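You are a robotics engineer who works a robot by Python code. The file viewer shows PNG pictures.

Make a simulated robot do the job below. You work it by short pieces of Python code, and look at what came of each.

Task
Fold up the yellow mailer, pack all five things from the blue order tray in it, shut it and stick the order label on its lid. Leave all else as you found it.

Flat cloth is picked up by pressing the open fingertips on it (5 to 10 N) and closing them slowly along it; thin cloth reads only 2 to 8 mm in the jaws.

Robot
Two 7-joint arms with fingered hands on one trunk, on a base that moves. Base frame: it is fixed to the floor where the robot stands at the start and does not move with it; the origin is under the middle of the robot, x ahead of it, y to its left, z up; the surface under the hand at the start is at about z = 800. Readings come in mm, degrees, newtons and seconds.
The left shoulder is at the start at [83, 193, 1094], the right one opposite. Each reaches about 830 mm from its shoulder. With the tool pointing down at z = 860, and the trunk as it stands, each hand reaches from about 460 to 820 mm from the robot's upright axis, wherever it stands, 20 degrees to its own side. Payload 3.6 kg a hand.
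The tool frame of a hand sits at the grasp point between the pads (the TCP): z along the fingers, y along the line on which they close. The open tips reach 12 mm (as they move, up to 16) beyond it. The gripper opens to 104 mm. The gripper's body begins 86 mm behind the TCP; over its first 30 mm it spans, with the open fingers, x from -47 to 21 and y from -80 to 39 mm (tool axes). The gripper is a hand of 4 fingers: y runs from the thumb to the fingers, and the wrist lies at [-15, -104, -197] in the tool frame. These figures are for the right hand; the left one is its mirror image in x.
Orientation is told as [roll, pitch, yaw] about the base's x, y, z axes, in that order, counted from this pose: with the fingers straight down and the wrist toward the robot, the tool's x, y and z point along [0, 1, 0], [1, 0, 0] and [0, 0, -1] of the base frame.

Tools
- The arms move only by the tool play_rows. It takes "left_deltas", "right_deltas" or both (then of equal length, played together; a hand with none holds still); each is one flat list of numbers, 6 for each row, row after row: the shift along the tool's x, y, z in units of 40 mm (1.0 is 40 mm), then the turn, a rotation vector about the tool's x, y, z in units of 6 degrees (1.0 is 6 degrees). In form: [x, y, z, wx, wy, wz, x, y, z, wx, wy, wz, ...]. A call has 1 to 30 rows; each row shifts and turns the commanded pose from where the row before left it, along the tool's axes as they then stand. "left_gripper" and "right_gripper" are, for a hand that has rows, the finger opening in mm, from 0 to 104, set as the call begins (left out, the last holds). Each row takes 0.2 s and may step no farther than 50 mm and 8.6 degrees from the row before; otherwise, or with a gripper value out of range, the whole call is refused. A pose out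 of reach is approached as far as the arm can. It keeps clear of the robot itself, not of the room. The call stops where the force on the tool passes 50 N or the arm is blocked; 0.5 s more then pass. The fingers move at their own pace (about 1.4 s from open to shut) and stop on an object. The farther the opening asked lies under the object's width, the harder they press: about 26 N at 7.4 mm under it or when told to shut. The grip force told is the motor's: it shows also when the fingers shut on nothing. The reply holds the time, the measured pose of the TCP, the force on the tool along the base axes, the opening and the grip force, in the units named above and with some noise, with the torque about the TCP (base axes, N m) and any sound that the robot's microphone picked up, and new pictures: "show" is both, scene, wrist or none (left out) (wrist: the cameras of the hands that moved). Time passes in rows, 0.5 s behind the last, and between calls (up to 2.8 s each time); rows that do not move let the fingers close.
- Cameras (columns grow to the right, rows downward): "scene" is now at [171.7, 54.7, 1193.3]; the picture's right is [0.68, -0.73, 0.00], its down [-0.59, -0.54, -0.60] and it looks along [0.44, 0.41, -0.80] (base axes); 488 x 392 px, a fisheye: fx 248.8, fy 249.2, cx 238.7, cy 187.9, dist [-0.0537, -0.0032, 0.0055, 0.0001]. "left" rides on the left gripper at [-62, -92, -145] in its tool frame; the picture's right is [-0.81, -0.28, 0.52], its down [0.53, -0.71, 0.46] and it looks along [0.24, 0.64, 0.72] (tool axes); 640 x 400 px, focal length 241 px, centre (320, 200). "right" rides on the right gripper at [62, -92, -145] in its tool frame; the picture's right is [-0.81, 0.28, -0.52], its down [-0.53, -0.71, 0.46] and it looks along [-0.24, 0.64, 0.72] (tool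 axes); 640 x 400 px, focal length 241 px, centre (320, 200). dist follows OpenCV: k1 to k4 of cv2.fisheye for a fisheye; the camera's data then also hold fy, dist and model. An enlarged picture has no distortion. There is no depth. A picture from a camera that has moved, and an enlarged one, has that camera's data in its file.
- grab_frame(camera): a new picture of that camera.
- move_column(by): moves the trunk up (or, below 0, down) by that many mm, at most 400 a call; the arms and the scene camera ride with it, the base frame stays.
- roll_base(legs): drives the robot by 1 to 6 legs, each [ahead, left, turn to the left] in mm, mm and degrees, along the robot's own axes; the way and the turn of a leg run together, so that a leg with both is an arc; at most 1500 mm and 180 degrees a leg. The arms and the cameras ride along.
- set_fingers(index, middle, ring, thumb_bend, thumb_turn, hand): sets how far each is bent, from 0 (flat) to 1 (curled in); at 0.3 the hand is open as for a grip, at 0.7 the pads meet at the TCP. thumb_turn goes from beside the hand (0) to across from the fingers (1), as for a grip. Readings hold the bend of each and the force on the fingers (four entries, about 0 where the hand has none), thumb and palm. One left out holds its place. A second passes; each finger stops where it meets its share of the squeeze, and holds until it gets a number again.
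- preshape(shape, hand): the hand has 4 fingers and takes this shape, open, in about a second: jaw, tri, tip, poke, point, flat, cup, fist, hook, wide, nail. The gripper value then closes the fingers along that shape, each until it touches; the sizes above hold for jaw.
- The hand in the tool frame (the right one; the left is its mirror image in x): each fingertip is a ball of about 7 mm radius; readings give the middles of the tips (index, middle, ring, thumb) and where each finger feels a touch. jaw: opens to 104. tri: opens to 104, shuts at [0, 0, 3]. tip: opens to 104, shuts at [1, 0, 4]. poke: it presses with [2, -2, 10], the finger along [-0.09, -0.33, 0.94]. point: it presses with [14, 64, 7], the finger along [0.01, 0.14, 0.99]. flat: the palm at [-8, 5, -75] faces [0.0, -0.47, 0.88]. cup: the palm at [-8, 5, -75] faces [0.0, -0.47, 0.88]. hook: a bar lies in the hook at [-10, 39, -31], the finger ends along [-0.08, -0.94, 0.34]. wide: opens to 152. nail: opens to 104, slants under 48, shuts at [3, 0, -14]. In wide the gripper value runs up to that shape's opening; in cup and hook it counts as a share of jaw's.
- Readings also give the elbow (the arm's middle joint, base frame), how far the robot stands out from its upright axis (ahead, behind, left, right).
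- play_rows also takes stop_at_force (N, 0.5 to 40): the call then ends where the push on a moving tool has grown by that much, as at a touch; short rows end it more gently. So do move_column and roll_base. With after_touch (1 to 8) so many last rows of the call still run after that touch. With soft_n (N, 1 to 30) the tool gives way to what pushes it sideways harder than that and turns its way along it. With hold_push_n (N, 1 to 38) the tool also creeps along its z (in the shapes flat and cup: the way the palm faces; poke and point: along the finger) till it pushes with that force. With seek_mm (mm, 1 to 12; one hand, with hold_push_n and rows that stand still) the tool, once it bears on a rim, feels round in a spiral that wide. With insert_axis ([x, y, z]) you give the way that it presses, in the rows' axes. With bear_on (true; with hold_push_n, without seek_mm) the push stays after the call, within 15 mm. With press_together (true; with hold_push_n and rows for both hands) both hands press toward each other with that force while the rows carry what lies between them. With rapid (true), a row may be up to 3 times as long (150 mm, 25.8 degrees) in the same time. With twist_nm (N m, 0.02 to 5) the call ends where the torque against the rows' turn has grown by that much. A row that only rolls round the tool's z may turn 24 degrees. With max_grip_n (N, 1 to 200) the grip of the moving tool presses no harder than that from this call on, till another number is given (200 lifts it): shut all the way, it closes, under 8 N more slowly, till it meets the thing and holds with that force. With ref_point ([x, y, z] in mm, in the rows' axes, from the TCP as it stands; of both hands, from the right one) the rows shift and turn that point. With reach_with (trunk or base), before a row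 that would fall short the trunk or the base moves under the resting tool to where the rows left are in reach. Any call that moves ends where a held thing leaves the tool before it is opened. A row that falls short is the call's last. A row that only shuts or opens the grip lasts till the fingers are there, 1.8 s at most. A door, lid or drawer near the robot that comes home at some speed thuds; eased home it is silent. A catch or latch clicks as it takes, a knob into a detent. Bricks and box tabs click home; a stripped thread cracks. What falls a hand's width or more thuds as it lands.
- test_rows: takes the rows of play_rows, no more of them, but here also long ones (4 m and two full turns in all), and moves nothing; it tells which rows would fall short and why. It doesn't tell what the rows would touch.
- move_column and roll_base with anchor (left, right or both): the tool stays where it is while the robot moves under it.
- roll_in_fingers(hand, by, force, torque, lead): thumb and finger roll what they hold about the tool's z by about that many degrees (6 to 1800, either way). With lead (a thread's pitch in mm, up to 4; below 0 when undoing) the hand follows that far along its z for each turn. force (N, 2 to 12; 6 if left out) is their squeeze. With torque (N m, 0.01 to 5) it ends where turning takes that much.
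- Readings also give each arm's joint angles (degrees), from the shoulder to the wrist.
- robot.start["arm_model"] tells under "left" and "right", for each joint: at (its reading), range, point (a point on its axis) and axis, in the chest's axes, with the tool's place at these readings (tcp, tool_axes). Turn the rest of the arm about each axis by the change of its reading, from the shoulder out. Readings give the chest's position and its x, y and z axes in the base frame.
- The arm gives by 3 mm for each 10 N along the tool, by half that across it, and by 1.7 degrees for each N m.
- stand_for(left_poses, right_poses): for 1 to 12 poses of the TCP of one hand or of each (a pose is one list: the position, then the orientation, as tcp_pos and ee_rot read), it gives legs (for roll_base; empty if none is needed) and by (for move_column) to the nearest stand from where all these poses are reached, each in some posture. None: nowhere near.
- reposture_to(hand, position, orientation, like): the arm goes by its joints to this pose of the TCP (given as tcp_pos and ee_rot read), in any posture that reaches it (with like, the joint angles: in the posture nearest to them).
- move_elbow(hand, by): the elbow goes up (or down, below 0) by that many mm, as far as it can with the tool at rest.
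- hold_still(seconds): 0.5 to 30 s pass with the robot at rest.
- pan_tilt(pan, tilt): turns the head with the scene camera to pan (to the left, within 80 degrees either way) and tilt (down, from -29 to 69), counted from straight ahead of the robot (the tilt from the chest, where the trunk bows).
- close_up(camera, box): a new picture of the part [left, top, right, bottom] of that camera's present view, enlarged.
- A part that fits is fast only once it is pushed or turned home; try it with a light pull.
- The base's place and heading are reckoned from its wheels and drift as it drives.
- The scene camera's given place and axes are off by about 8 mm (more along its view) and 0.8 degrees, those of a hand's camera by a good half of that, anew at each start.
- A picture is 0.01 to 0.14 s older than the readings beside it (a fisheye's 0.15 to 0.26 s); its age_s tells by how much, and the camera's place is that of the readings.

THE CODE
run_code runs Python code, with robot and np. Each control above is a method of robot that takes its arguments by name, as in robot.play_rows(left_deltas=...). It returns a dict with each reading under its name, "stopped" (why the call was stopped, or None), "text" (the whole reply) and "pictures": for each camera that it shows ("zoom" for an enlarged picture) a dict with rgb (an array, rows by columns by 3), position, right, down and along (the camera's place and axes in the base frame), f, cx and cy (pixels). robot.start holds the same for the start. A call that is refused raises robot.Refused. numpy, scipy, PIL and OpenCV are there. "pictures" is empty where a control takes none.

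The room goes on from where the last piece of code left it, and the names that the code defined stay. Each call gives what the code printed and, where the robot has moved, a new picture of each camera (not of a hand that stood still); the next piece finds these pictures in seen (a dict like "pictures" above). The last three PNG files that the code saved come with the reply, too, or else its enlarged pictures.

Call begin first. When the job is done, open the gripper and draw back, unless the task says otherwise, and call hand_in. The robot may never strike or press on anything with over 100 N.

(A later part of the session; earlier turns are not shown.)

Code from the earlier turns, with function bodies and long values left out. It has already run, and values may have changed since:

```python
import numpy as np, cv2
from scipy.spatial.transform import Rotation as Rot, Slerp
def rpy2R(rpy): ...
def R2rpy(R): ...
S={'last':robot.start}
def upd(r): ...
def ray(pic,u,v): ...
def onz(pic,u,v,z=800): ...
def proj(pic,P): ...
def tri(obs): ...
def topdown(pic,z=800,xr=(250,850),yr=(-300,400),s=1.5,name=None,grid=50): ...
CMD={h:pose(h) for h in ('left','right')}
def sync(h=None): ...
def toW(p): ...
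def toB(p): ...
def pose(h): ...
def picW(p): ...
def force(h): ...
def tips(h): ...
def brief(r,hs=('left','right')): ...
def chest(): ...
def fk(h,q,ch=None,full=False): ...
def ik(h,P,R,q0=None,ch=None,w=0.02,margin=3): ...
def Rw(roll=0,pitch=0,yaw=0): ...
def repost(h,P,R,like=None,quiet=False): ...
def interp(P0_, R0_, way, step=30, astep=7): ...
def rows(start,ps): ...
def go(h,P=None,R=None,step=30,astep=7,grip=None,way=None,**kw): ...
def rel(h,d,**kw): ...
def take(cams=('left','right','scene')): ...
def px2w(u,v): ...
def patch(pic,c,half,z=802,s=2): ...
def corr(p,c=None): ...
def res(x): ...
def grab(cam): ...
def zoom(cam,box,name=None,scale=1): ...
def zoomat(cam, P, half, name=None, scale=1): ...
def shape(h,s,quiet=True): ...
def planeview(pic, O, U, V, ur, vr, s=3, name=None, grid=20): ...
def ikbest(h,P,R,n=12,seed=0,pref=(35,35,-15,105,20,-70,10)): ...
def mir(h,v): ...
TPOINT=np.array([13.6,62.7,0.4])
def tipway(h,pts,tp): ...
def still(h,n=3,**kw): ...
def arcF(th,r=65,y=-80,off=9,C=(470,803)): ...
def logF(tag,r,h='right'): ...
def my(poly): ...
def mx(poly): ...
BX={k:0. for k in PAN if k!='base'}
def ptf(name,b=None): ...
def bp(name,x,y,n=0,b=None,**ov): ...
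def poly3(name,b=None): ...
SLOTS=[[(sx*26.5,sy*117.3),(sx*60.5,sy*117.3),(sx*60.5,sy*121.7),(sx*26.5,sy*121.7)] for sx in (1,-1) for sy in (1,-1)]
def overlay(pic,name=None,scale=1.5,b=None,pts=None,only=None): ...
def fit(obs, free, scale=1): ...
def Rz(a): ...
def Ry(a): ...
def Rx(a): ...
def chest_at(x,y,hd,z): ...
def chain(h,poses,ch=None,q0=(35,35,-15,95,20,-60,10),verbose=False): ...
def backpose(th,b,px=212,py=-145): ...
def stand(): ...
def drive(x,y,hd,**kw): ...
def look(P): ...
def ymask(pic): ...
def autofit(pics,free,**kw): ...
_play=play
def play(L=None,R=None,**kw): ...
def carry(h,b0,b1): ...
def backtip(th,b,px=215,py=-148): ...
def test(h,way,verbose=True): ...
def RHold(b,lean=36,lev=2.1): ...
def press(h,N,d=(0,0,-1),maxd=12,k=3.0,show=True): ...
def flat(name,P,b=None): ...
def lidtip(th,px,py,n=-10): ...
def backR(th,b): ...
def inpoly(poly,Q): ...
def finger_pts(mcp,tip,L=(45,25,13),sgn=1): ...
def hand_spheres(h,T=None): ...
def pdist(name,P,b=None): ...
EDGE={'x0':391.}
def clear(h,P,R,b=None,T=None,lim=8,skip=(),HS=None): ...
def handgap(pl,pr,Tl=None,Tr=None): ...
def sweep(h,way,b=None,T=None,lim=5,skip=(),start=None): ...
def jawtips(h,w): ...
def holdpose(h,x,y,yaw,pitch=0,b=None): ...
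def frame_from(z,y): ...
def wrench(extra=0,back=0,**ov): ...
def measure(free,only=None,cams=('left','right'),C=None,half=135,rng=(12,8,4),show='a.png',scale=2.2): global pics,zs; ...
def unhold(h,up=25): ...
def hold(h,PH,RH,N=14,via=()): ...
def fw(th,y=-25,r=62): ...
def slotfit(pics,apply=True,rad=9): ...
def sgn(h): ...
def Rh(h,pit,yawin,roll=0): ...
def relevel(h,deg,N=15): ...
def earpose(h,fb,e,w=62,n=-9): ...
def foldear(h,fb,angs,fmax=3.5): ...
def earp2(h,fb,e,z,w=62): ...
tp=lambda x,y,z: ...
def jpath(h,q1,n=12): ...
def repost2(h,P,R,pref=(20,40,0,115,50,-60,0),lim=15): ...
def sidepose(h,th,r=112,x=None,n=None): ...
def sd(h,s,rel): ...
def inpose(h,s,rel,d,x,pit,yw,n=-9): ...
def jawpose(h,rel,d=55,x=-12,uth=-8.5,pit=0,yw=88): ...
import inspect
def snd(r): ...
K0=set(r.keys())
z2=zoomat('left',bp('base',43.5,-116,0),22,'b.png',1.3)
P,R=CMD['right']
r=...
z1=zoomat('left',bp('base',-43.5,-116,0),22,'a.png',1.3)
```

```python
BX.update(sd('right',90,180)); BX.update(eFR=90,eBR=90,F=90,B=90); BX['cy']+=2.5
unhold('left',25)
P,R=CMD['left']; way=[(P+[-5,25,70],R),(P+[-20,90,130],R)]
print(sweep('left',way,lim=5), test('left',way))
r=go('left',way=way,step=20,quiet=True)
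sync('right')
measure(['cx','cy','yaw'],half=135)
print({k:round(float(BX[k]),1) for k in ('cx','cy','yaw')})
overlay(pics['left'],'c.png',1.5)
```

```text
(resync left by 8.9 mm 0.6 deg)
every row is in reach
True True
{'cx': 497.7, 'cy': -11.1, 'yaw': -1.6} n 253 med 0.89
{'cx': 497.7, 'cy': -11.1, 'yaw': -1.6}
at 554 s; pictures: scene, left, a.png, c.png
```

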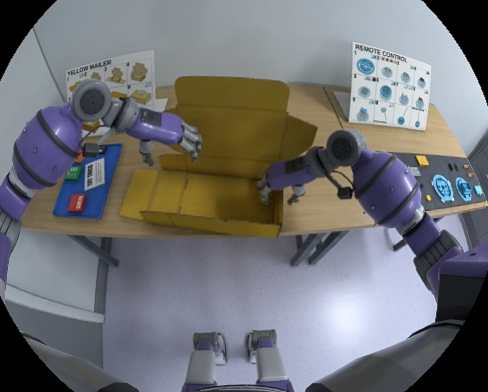

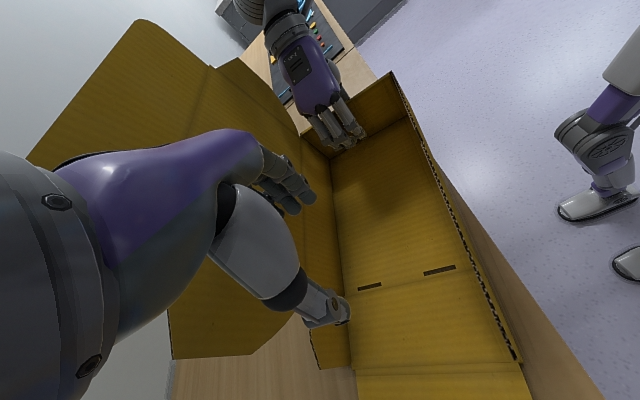

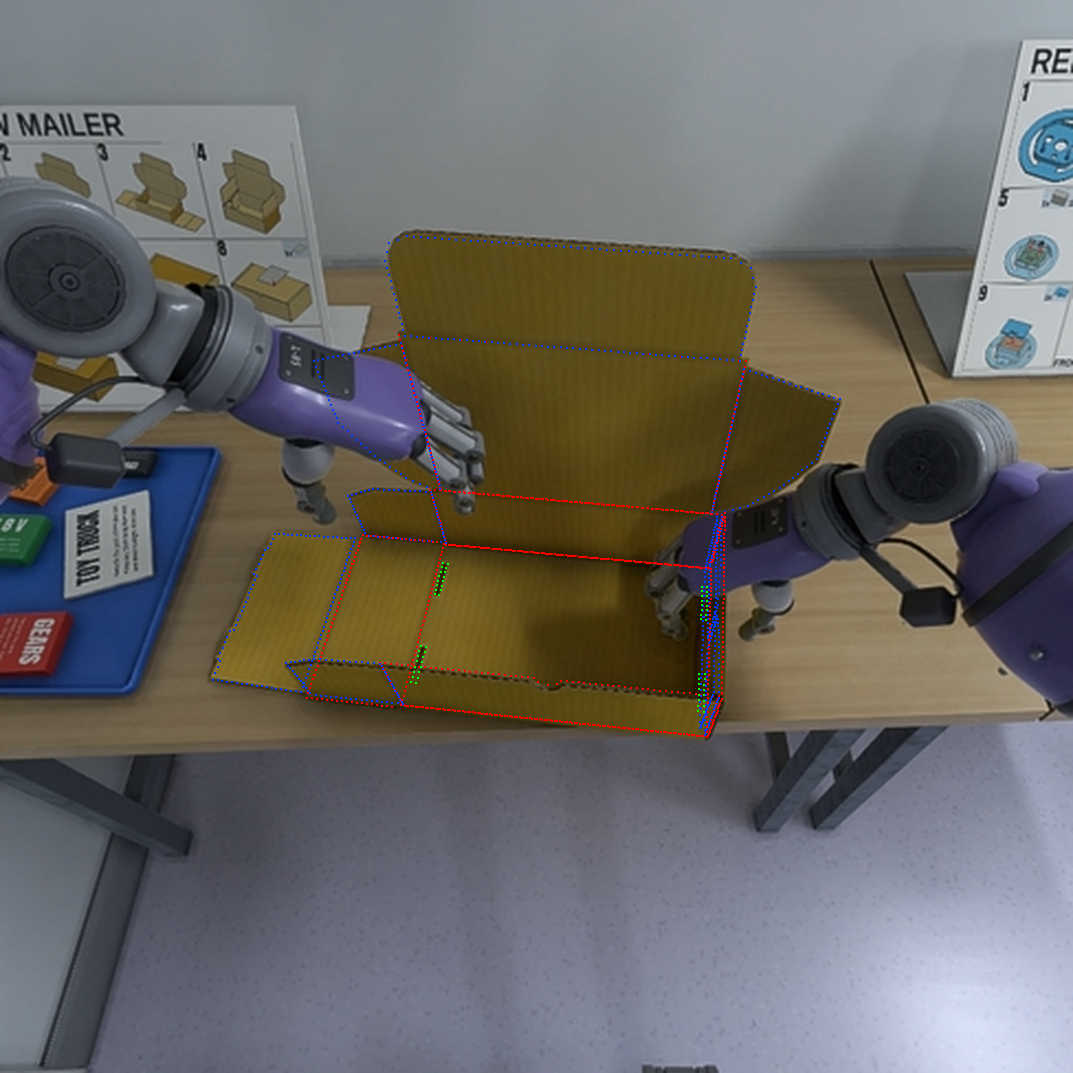

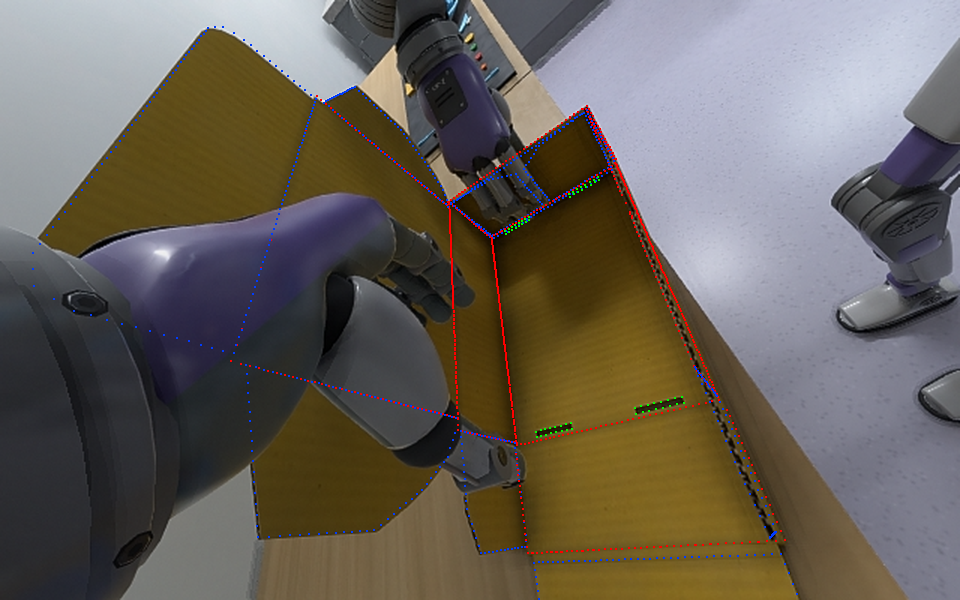

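```python
def edge_x(y): return EDGE['x0']+(165-y)*0.112
tgt=dict(BX); tgt.update(cx=488,cy=-18,yaw=12.0)
p=bp('iL',-79,237,0,tgt); print('overhang',edge_x(p[1])-p[0],p)
P,R=CMD['right']; print(flat('base',P), rpy(R) if 'rpy' in globals() else '')
def boxT(b): return Rz(b['yaw']),np.array([b['cx'],b['cy'],0.])
def carry(P,R,b0,b1):
    R0,t0=boxT(b0); R1,t1=boxT(b1); M=R1@R0.T; return M@(P-t0)+t1,M@R
Pg=bp('base',-3,-122,40); Rg=Rh('right',0,89)
print(test('right',[(Pg,Rg),carry(Pg,Rg,BX,tgt)]))
r=go('right',Pg,Rg,step=5,quiet=True)
r=still('right',8,grip=0,max_grip_n=14,quiet=True); logF('pinch',r); print(r['right_grip_width'])
measure(['cx','cy','yaw'],half=135)
```

```text
overhang 25.92038390825701 [361.5 197.4 802.3]
[  -0.7 -121.2   37.6] 
every row is in reach
True
pinch [ 485.9 -125.   837.5] [7.0, 2.3, 2.6, 0.1, 12.1, 0.0] [[5.8, 1.6, 4.1], [-11.4, 2.1, 3.2], [-27.4, 1.9, 0.3], [0.2, -6.7, 1.6]] [-0.6  0.2  0.1] [0.1, 0.1, 0.0, 0.1, 0.1, 0.0] 
6.2
{'cx': 500.2, 'cy': -14.7, 'yaw': -2.6} n 246 med 0.87
at 558 s; pictures: scene, right, a.png
```

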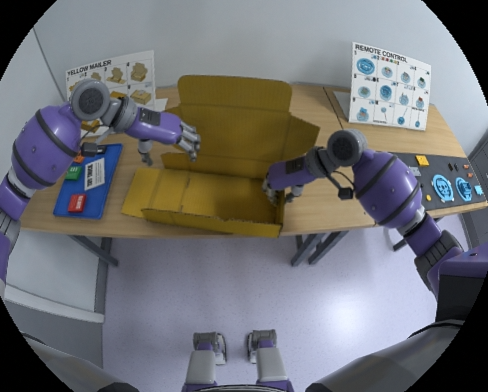

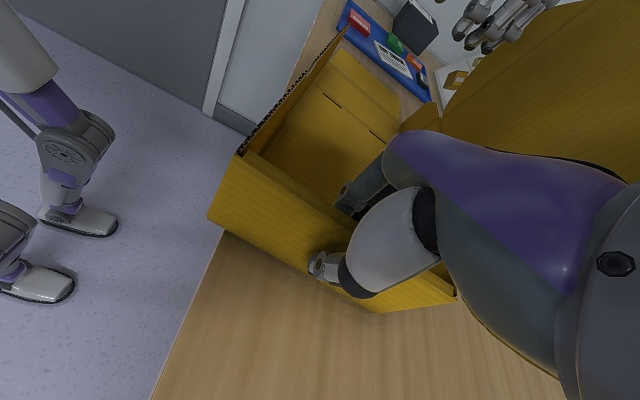

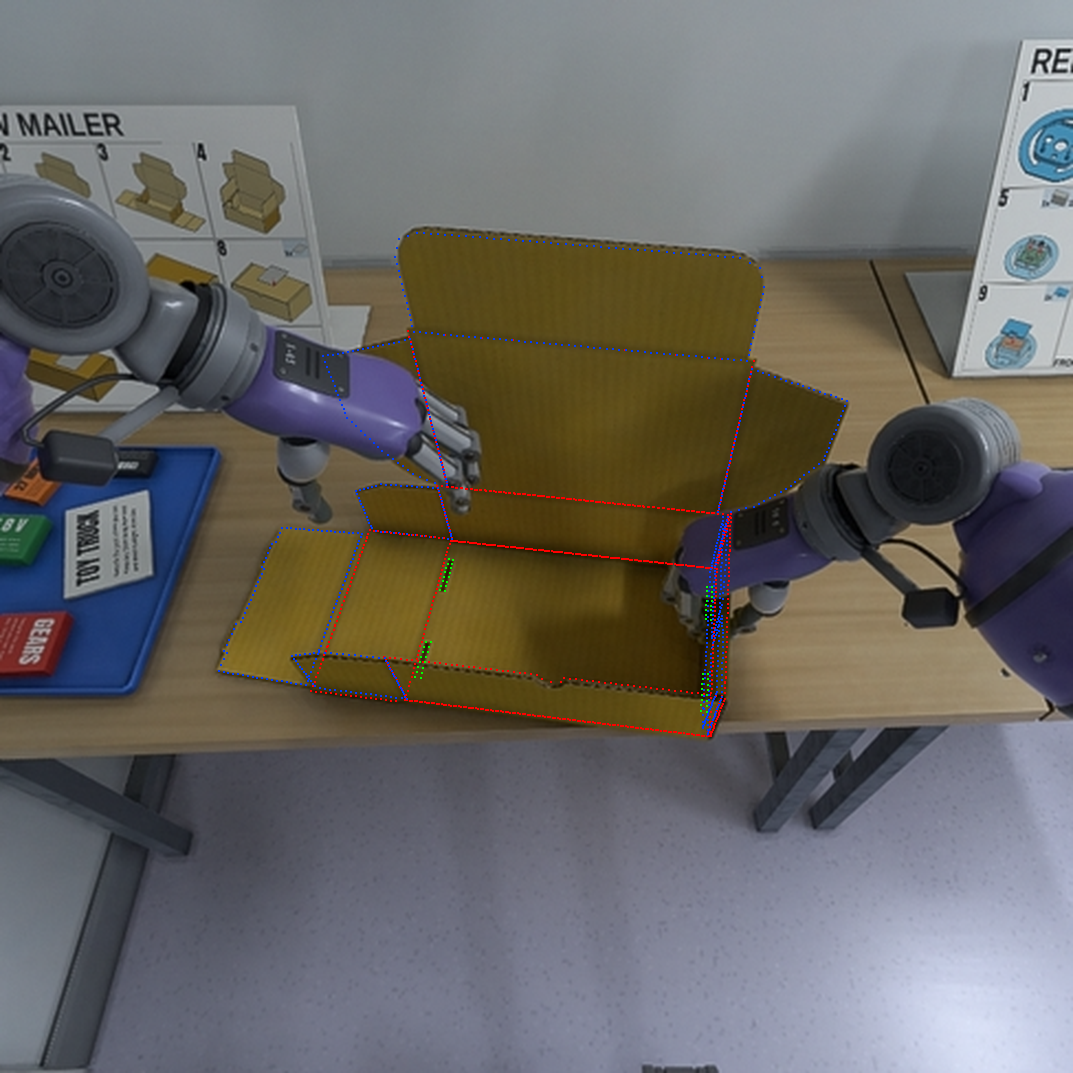

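```python
P,R=CMD['left']; Pn=P+[-45,40,0]
print(Pn, '|',clear('left',Pn,R,tgt,lim=30), test('left',[(Pn,R)]))
go('left',Pn,R,step=20,quiet=True)
Pt,Rt=carry(*CMD['right'],BX,tgt)
print(test('right',[(Pt,Rt)]))
r=go('right',Pt,Rt,step=3,astep=1.2,quiet=True); logF('moved',r)
BX.update(cx=tgt['cx'],cy=tgt['cy'],yaw=tgt['yaw'])
zs=zoomat('scene',bp('base',20,0,80),135); overlay(zs,'a.png',2.2)
```

```text
every row is in reach
[457.9 148.4 961. ] |  True
every row is in reach
True
moved [ 498.7 -129.   838.6] [9.2, 1.7, 0.7, 0.0, 11.5, 0.0] [[8.0, 2.8, 4.1], [-10.1, 1.2, 3.9], [-25.9, 0.5, -1.1], [0.2, -6.9, 1.7]] [0.6 0.8 0.3] [0.0, 0.1, 0.0, 0.0, 0.1, 0.0]
at 563 s; pictures: scene, right, left, a.png
```

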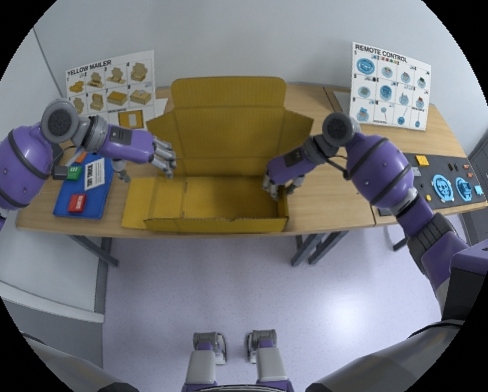

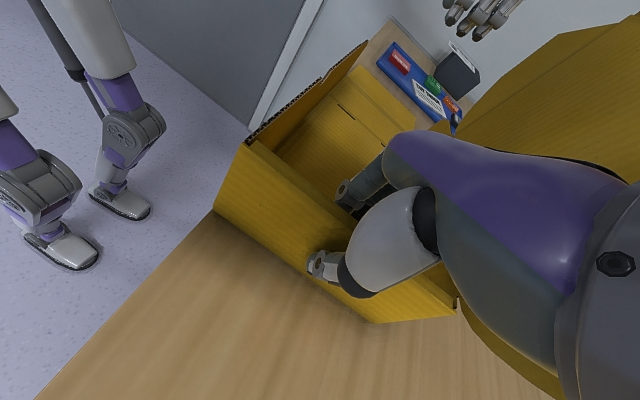

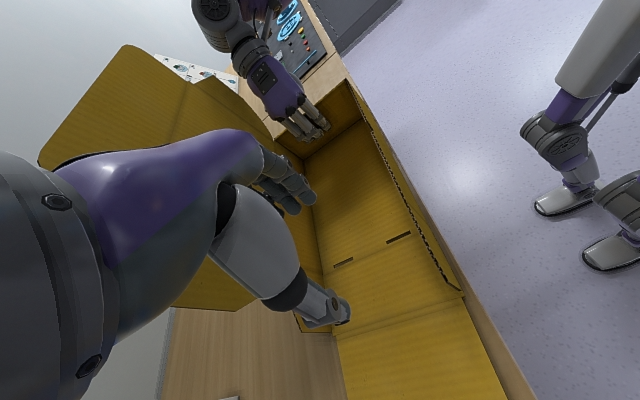

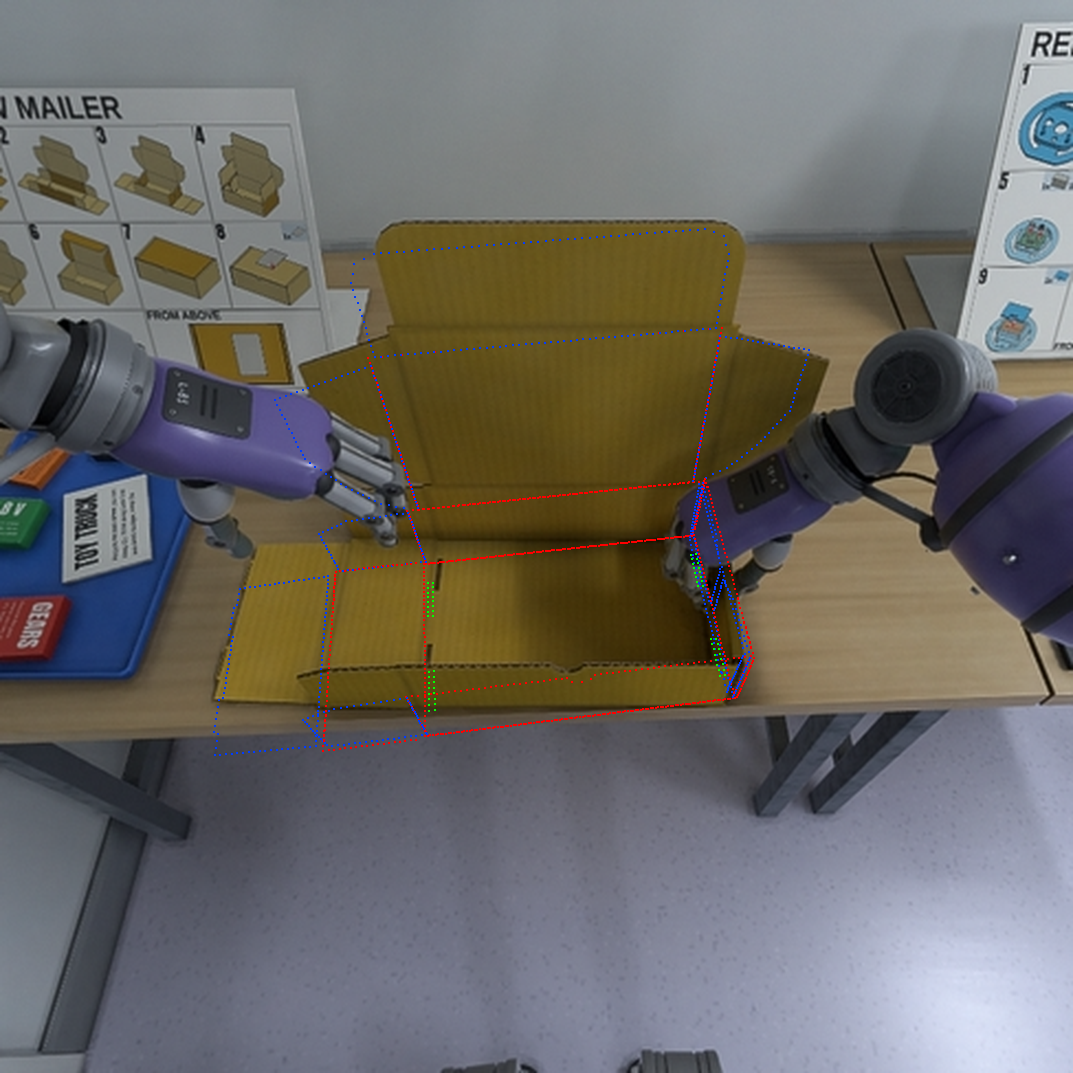

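```python
BX.update(cx=501,cy=-13,yaw=5.0)
measure(['cx','cy','yaw'],half=135,show=None)
b0=dict(BX)
Pt,Rt=carry(*CMD['right'],BX,tgt); print(Pt,CMD['right'][0])
if abs(BX['yaw']-5)<3 and test('right',[(Pt,Rt)]):
    r=go('right',Pt,Rt,step=2,astep=1.0,quiet=True); logF('moved',r)
    BX.update(cx=tgt['cx']+2,cy=tgt['cy'],yaw=tgt['yaw']-1)
    measure(['cx','cy','yaw'],half=135)
```

```text
{'cx': 500.5, 'cy': -16.3, 'yaw': 5.6} n 261 med 1.39
[ 509.9 -134.6  842.3] [ 509.3 -134.6  842.3]
every row is in reach
moved [ 500.1 -130.3  837.9] [8.8, 1.8, 1.1, 0.1, 11.6, 0.1] [[8.7, 3.0, 3.5], [-10.2, 1.2, 4.1], [-25.9, 0.0, 0.2], [0.1, -7.4, 3.6]] [-0.2  0.1  0.5] [0.1, 0.0, 0.1, 0.1, 0.1, 0.0] 
{'cx': 487.2, 'cy': -17.9, 'yaw': 12.4} n 271 med 1.43
at 565 s; pictures: scene, right, a.png
```

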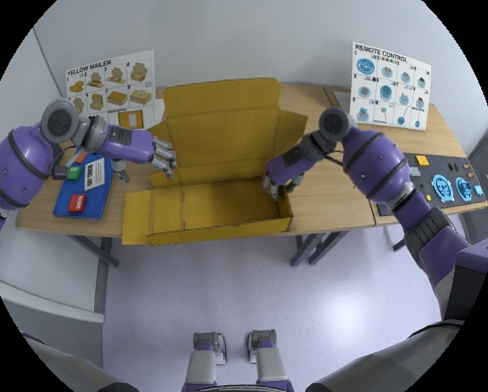

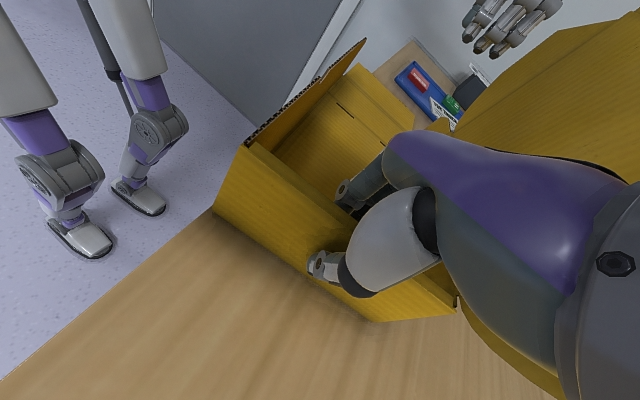

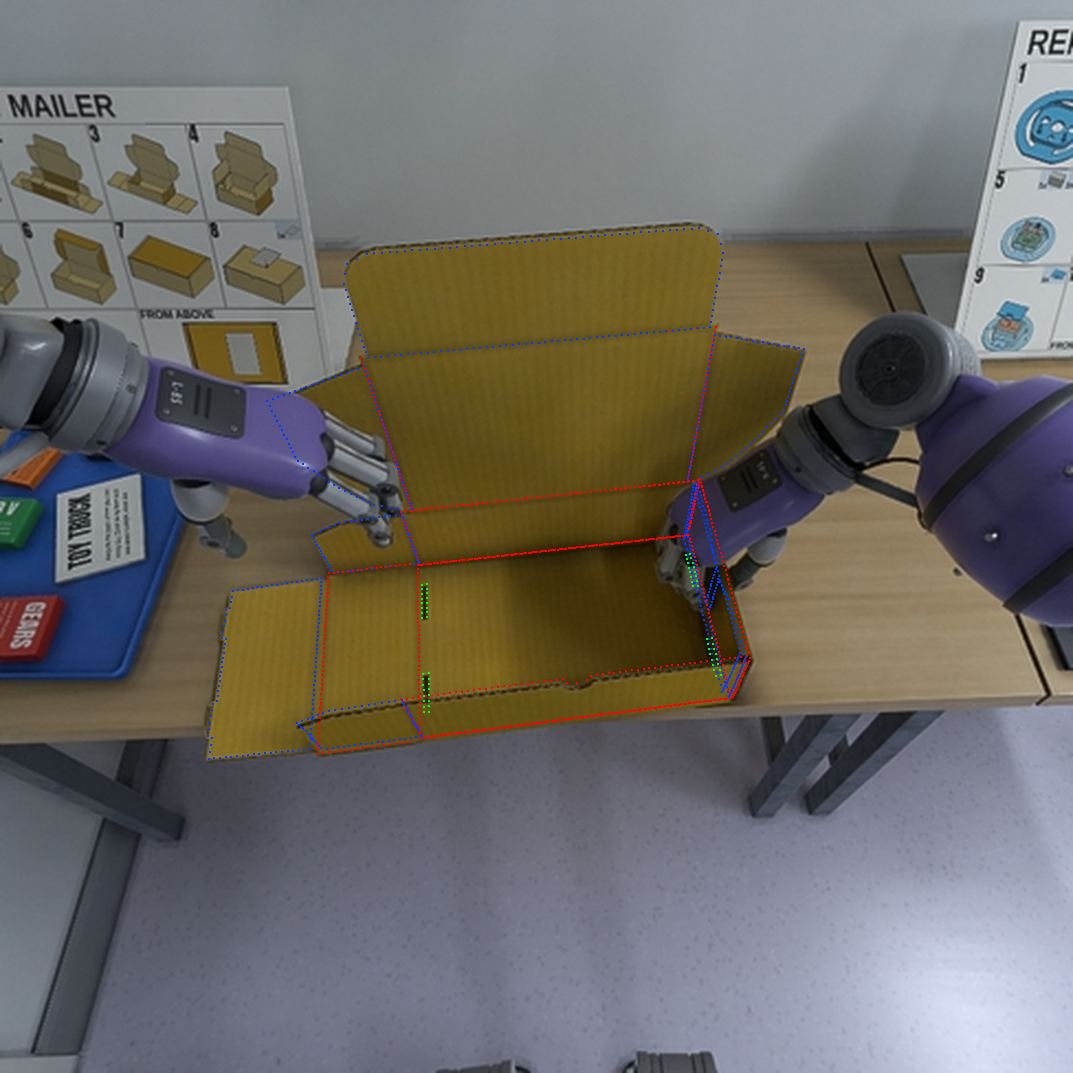

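```python
r=still('right',4,grip=40,quiet=True); sync('right')
P,R=CMD['right']; r=go('right',P+[0,0,85],R,step=15,quiet=True)
RH=Rz(BX['yaw'])@Ry(-7)@Rw(0,0,80); PH=bp('base',18,-35); PH[2]=809-(jawtips('right',80)@RH.T)[:,2].min()
r=go('right',PH+[0,0,115],RH,grip=80,step=20,quiet=True)
measure(['cx','cy','yaw','F'],half=135,show='a.png')
print(clear('right',PH,RH,lim=15))
print(S['last']['right_joint angles'],S['last']['left_joint angles'])
```

```text
{'cx': 486.6, 'cy': -18.3, 'yaw': 12.6, 'F': 90.0} n 243 med 1.45
base/idx3 -2, base/th3 -2, table/idx3 0, base/mid3 1, table/th3 1, table/mid3 3, base/ring3 7
[53.6, 30.7, -39.3, 107.1, 66.1, -77.7, -39.1] [59.2, 57.9, -45.8, 115.3, 86.8, -66.4, -43.7]
at 570 s; pictures: scene, right, a.png
```

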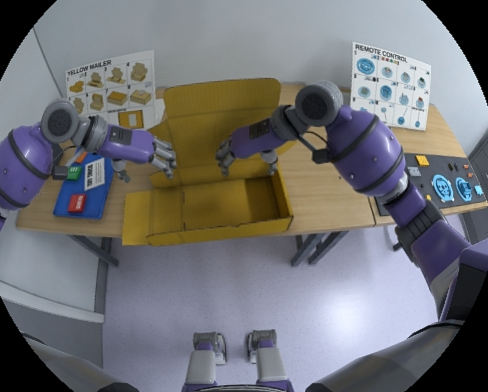

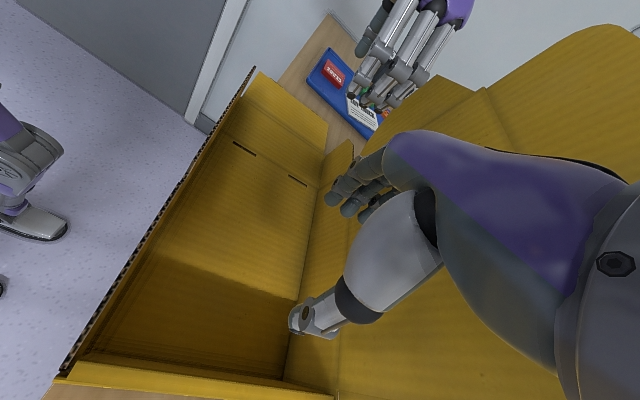

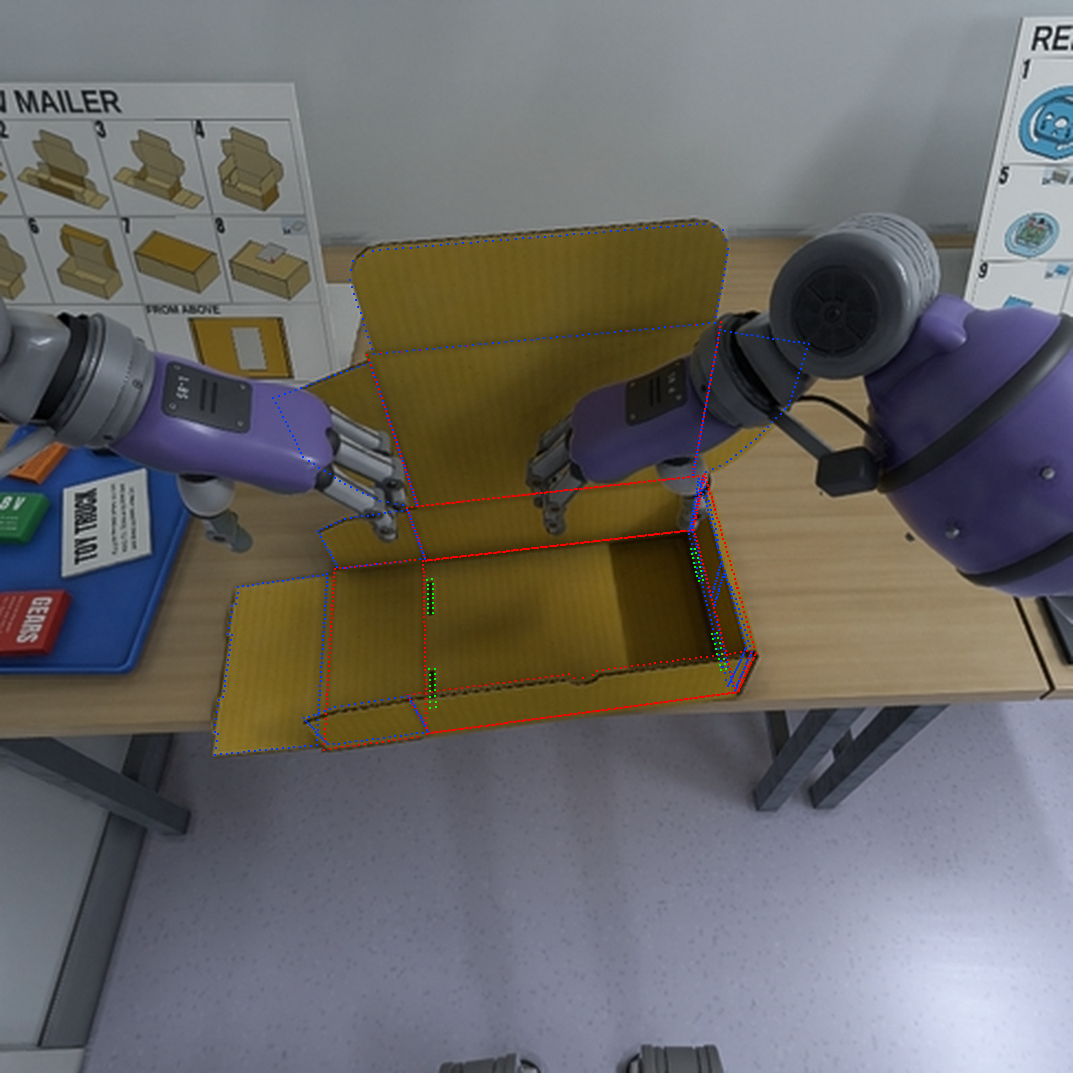

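```python
PH=bp('base',18,-35); RH=Rz(BX['yaw'])@Ry(-7)@Rw(0,0,80); PH[2]=809-(jawtips('right',80)@RH.T)[:,2].min()
hold('right',PH,RH,N=15)
print(S['last']['right_finger forces'])
shape('left','point')
h='left'
for fb in 'BF':
    print(fb)
    for e in (-8,0,15,45,90,128):
        P,R=earpose(h,fb,e); b=dict(BX); b['e'+fb+'L']=max(e,0)
        if fb=='F': b['eBL']=90
        print(e,np.round(P),np.round(P+R@mir(h,TPOINT)),clear(h,P,R,b,lim=8),'| gap',np.round(handgap((P,R),CMD['right'])))
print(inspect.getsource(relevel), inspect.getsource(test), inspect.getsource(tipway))
```

```text
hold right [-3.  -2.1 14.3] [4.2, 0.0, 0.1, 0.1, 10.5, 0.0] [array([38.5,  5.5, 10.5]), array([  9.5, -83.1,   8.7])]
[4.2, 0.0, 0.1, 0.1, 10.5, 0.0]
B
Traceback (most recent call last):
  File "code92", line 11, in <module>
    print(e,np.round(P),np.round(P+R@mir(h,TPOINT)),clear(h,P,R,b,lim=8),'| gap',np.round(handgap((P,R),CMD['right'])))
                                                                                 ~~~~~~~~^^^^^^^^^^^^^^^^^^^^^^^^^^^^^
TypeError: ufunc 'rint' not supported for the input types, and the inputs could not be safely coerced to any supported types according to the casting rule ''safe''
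at 576 s; pictures: scene, right, left
```

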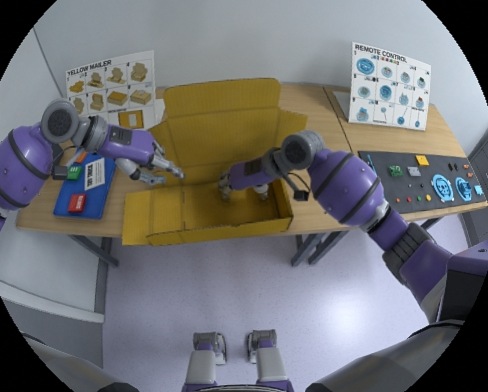

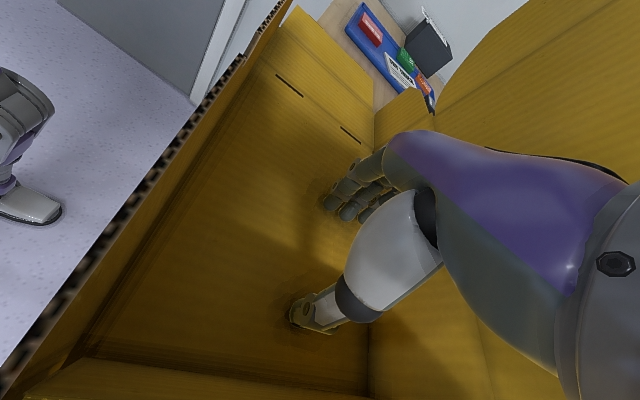

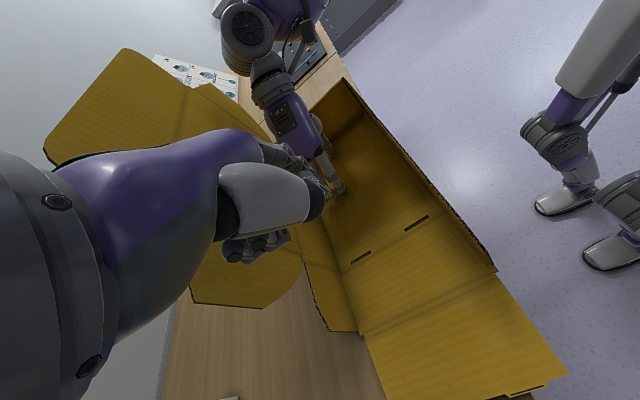

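```python
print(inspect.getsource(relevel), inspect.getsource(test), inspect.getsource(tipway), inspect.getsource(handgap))
h='left'
for fb in 'BF':
    print(fb)
    for e in (-8,0,15,45,90,128):
        P,R=earpose(h,fb,e); b=dict(BX); b['e'+fb+'L']=max(e,0)
        if fb=='F': b['eBL']=90
        print(e,np.round(P),np.round(P+R@mir(h,TPOINT)),clear(h,P,R,b,lim=8),'| gap',handgap((P,R),CMD['right']))
```

```text
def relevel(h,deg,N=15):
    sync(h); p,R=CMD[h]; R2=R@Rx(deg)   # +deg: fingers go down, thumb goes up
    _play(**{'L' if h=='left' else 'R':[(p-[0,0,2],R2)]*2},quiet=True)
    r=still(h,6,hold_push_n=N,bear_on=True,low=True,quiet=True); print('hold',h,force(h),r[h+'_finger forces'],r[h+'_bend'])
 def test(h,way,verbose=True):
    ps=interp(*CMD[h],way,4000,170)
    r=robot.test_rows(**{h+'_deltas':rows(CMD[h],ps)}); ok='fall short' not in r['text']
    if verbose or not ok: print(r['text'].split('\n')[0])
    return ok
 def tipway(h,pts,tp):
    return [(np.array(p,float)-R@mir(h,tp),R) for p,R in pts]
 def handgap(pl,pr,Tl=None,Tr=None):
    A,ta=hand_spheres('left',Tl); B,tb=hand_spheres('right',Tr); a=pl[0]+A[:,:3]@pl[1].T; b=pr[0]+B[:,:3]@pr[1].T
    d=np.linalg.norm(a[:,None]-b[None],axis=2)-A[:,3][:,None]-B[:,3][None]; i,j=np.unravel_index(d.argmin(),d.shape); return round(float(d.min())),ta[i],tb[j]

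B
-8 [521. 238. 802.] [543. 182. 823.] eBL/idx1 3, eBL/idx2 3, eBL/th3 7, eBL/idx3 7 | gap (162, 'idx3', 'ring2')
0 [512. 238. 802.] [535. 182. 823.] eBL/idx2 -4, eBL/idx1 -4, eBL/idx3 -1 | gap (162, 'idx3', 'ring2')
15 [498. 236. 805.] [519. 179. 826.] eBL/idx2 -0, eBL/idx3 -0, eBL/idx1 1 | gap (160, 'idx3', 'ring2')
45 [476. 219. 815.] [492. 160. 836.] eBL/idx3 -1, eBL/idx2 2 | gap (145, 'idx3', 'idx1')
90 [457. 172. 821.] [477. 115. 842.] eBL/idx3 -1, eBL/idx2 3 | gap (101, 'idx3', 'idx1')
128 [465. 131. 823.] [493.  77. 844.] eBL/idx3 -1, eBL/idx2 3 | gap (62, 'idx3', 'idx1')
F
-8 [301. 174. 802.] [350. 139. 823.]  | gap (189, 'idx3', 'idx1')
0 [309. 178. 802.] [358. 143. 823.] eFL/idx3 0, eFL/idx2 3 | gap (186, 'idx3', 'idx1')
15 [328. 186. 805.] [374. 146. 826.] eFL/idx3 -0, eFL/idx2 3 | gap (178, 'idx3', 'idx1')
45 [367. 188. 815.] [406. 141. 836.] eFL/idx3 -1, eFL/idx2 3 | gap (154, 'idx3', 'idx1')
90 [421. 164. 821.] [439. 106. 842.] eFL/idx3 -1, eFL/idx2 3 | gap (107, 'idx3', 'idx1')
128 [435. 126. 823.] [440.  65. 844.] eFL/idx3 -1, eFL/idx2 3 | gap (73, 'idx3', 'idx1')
at 576 s; pictures: none, as the robot has not moved
```

```python
relevel('right',0.7)
def traygap(h,P,R,HS=None):
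    A,tags=HS or hand_spheres(h,None); W=np.array(P)+A[:,:3]@R.T
    lo=np.array([405,330,790]); hi=np.array([690,560,848])
    d=np.linalg.norm(np.maximum(0,np.maximum(lo-W,W-hi)),axis=1)-A[:,3]; return round(float(d.min())),tags[int(d.argmin())]
h='left'
P0,R0=earpose(h,'B',-14)
P,R=CMD[h]
way=[(np.array([470,290,930.]),R0),(P0+[8,45,50],R0),(P0+[5,35,8],R0),(P0,R0)]
print(sweep(h,way,lim=6),test(h,way+[earpose(h,'B',e) for e in (0,30,60,90,128)]))
print([traygap(h,*w) for w in way])
```

```text
hold right [-0.7 -0.8 14.2] [6.8, 0.1, 0.0, 0.0, 6.7, 0.0] [0.42, 0.4, 0.4, 0.39, 0.99]
left hand would fall short: row 5, 6, 7, 8 (row 5: the arm is stretched; short by 28.0 mm and 33.0 degrees; another posture of the arm reaches the last pose; with reach_with the robot looks for a place from which the rows are in reach)
True False
[(112, 'th1'), (39, 'ring2'), (11, 'ring2'), (24, 'flange')]
at 579 s; pictures: scene, right, left
```

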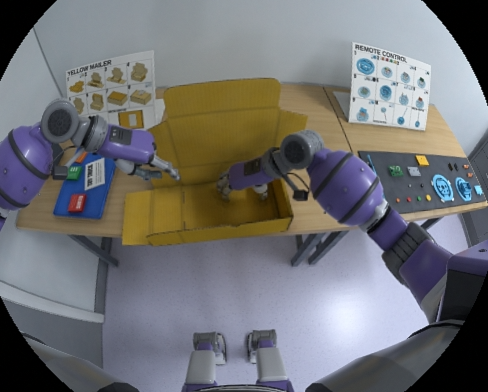

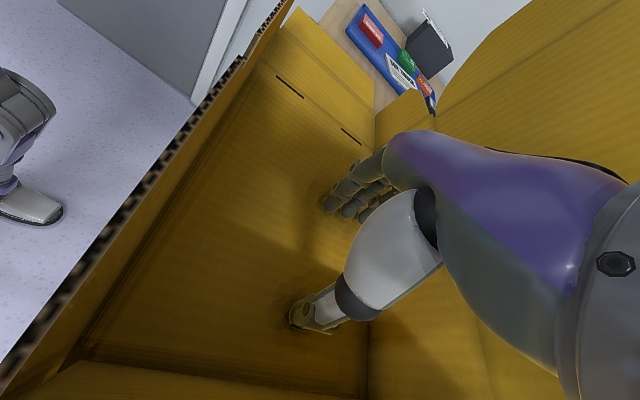

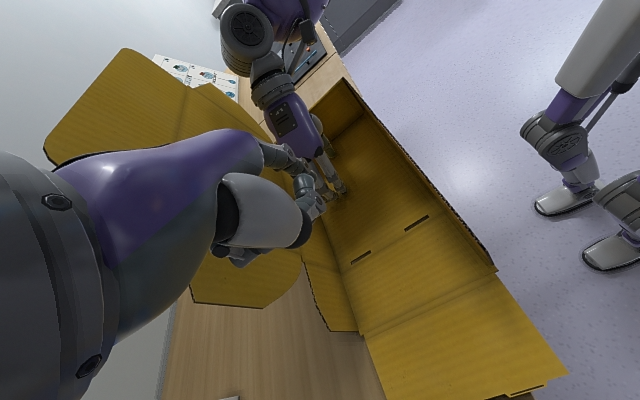

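```python
h='left'; print(chest()[0],stand())
def trace(h,way,q=None,ch=None):
    q=np.array(S['last'][h+'_joint angles']) if q is None else q
    for P,R in way:
        q,e,er=ik(h,P,R,q0=q,ch=ch); print(np.round(P),np.round(q),round(e,1),round(er,1))
    return q
trace(h,way+[earpose(h,'B',e) for e in (0,30,60,90,128)])
print(); trace(h,[earpose(h,'F',e) for e in (-10,0,30,60,90,128)],q=np.array([20,40,-20,115,50,-60,-20.]))
print(); trace(h,[sidepose(h,t) for t in (-4,20,50,90)],q=np.array([20,40,-20,115,50,-60,-20.]))
for e in (0,30):
    print(test(h,[way[0],earpose(h,'B',e)]))
```

```text
[  90.5  -59.7 1257.9] (array([ 67.9, -64.9]), 7.699999999999999)
[470. 290. 930.] [ 30.  63. -17.  91. 116. -59. -72.] 0.0 0.0
[536. 283. 852.] [ 46.  46. -26.  66. 109. -64. -82.] 0.0 0.0
[533. 273. 810.] [ 45.  42. -27.  60. 108. -62. -88.] 0.0 0.0
[528. 238. 802.] [ 42.  41. -28.  67. 106. -57. -84.] 0.0 0.0
[573. 225. 796.] [  74.   21.  -39.   11.  100.  -96. -149.] 34.6 15.0
[546. 212. 804.] [  74.   20.  -42.   11.  101. -101. -150.] 26.6 11.5
[525. 187. 813.] [  74.   19.  -43.   11.  102. -104. -149.] 15.9 6.8
[517. 157. 815.] [  73.   17.  -41.   11.  103. -104. -147.] 7.0 3.0
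[527. 124. 817.] [  67.   18.  -38.   22.  106.  -98. -137.] 0.0 0.0

[357. 195. 796.] [   6.   34.    4.   89.  106.  -79. -116.] 0.0 0.0
[367. 200. 796.] [   8.   34.    4.   86.  106.  -79. -116.] 0.0 0.0
[409. 201. 804.] [  24.   34.   -4.   73.  104.  -90. -119.] 0.0 0.0
[450. 182. 813.] [  42.   29.  -13.   57.   99. -100. -124.] 0.0 0.0
[480. 147. 815.] [  61.   19.  -24.   31.   91. -109. -138.] 0.0 0.0
[489.  96. 817.] [  73.    9.  -33.   11.   86. -111. -150.] 3.5 1.5

[399. 244. 748.] [ 47.  32. -62.  11. -16. 106.  -4.] 7.2 3.1
[406. 246. 796.] [ 44.  45. -61.  37. -13.  96.   4.] 0.0 0.0
[426. 222. 849.] [ 46.  57. -62.  64. -14.  79.  17.] 0.0 0.0
[442. 152. 885.] [ 55.  59. -67.  83. -24.  63.  39.] 0.0 0.0
left hand would fall short: row 2 (row 2: the arm is stretched; short by 72.0 mm and 24.0 degrees; the last pose is in reach with the trunk moved by -250.0 mm; with reach_with the robot looks for a place from which the rows are in reach)
False
left hand would fall short: row 2 (row 2: the arm is stretched; short by 57.0 mm and 22.0 degrees; the last pose is in reach with the trunk moved by -200.0 mm; with reach_with the robot looks for a place from which the rows are in reach)
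False
at 579 s; pictures: scene
```

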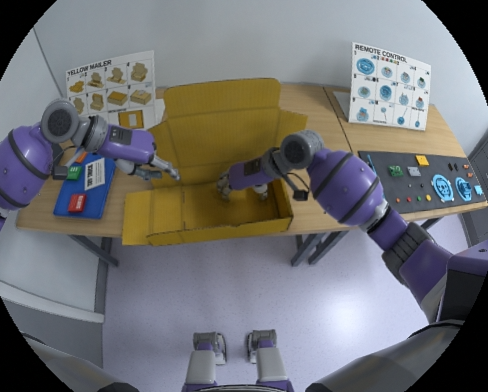

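```python
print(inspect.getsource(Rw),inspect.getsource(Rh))
import types, dis
used=set()
def names(c):
    s=set(i.argval for i in dis.get_instructions(c) if i.opname in('LOAD_GLOBAL','LOAD_NAME'))
    for k in c.co_consts:
        if isinstance(k,types.CodeType): s|=names(k)
    return s
for k,f in list(globals().items()):
    if isinstance(f,types.FunctionType) and f.__code__.co_filename.startswith('code'): used|=names(f.__code__)
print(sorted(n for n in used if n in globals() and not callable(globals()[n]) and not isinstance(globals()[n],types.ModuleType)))
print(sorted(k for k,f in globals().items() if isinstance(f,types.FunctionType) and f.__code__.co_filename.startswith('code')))
```

```text
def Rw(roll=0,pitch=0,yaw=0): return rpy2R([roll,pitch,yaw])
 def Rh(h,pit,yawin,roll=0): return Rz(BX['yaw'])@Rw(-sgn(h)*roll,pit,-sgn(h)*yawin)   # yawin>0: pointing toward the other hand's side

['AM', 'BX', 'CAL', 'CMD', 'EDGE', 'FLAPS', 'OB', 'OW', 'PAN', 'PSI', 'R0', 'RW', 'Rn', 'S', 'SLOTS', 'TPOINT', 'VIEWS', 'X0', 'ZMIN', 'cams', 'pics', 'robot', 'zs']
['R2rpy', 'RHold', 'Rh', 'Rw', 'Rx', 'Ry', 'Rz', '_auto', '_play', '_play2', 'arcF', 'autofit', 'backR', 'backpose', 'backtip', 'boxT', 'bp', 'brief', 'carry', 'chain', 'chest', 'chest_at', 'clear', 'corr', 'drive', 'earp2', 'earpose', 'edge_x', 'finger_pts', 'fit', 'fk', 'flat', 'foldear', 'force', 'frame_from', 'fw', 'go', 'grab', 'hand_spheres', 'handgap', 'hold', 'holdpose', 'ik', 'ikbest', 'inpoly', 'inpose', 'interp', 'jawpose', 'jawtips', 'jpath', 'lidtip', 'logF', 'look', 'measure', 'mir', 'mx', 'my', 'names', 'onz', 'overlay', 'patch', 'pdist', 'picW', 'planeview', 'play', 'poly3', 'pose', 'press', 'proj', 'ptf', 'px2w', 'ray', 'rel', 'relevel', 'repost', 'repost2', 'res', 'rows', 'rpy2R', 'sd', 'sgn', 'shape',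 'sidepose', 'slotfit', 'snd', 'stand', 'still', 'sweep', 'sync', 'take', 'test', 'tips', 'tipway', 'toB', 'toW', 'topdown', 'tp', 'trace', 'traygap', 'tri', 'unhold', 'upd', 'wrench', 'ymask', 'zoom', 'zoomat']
at 579 s; pictures: none, as the robot has not moved
```

```python
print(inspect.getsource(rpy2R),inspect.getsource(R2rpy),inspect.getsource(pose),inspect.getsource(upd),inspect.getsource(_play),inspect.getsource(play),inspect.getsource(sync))
R0=np.array([[0,1,0],[1,0,0],[0,0,-1.]]).T
R0_KEEP=R0.copy()
for h in ('left','right'):
    q=np.array(S['last'][h+'_joint angles']); p_,r_=fk(h,q,chest()); pm,rm=pose(h)
    print(h,np.round(p_-pm),np.degrees(Rot.from_matrix(r_@rm.T).magnitude()),np.degrees(Rot.from_matrix(CMD[h][1]@rm.T).magnitude()))
print(earpose('left','B',0)[0])
```

```text
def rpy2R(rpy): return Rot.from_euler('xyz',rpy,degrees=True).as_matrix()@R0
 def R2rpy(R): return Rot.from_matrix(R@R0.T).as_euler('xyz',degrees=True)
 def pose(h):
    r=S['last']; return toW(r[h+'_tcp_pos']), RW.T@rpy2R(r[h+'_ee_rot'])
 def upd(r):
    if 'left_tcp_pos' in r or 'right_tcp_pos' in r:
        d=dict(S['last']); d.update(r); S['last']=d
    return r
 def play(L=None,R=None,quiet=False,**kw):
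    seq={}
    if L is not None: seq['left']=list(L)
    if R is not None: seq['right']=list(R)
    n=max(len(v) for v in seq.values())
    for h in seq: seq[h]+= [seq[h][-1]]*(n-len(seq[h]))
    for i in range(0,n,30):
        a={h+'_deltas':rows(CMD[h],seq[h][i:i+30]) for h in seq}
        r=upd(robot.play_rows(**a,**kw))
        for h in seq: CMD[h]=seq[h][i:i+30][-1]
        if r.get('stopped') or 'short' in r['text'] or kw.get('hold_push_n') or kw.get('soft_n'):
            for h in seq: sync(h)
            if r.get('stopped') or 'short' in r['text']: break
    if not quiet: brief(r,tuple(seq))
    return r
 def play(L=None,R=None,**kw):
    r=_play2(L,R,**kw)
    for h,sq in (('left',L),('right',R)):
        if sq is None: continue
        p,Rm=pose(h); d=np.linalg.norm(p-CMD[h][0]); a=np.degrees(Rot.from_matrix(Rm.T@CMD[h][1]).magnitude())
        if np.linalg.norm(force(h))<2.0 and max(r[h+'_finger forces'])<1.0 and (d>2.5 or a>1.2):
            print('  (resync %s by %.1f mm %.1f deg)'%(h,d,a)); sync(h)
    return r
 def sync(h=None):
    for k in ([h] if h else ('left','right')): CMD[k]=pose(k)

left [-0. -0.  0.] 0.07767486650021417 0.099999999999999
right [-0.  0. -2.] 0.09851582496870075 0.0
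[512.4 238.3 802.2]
at 579 s; pictures: none, as the robot has not moved
```

```python
h='left'
Pe,Re=earpose(h,'B',-14)
way=[(np.array([470,290,930.]),Re),(Pe+[8,40,55],Re),(Pe+[5,25,12],Re),(Pe,Re)]
ok=sweep(h,way,lim=6) and test(h,way+[earpose(h,'B',e) for e in (0,30,60,90,128)])
print([traygap(h,*w) for w in way])
q=trace(h,way+[earpose(h,'B',e) for e in (0,30,60,90,128)])
if ok:
    r=go(h,way=way[:2],step=25,quiet=True); r=go(h,way=way[2:],step=10,quiet=True); logF('at',r,h)
    zs=zoomat('scene',bp('base',20,100,60),100); overlay(zs,'a.png',2.0,pts=tips('left')[:1])
```

```text
every row is in reach
[(112, 'th1'), (46, 'ring2'), (22, 'ring2'), (24, 'flange')]
[470. 290. 930.] [ 30.  63. -17.  91. 116. -59. -72.] 0.0 0.0
[536. 278. 857.] [ 46.  46. -26.  68. 108. -63. -81.] 0.0 0.0
[533. 263. 814.] [ 44.  42. -27.  63. 108. -61. -86.] 0.0 0.0
[528. 238. 802.] [ 42.  41. -28.  67. 106. -57. -84.] 0.0 0.0
[512. 238. 802.] [ 38.  43. -27.  71. 107. -56. -84.] 0.0 0.0
[486. 229. 810.] [ 35.  46. -27.  77. 108. -57. -84.] 0.0 0.0
[465. 205. 819.] [ 30.  49. -27.  87. 107. -53. -79.] 0.0 0.0
[457. 172. 821.] [ 27.  50. -28.  95. 101. -45. -71.] 0.0 0.0
[465. 131. 823.] [ 25.  46. -30. 102.  84. -37. -51.] 0.0 0.0
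at [549.2 180.7 823.7] [0.0, 0.1, 0.1, 0.0, 0.1, 0.1] None [ 0.5  0.6 -0.2] [7.1, 0.1, 0.0, 0.0, 8.4, 0.1]
at 584 s; pictures: scene, left, a.png
```

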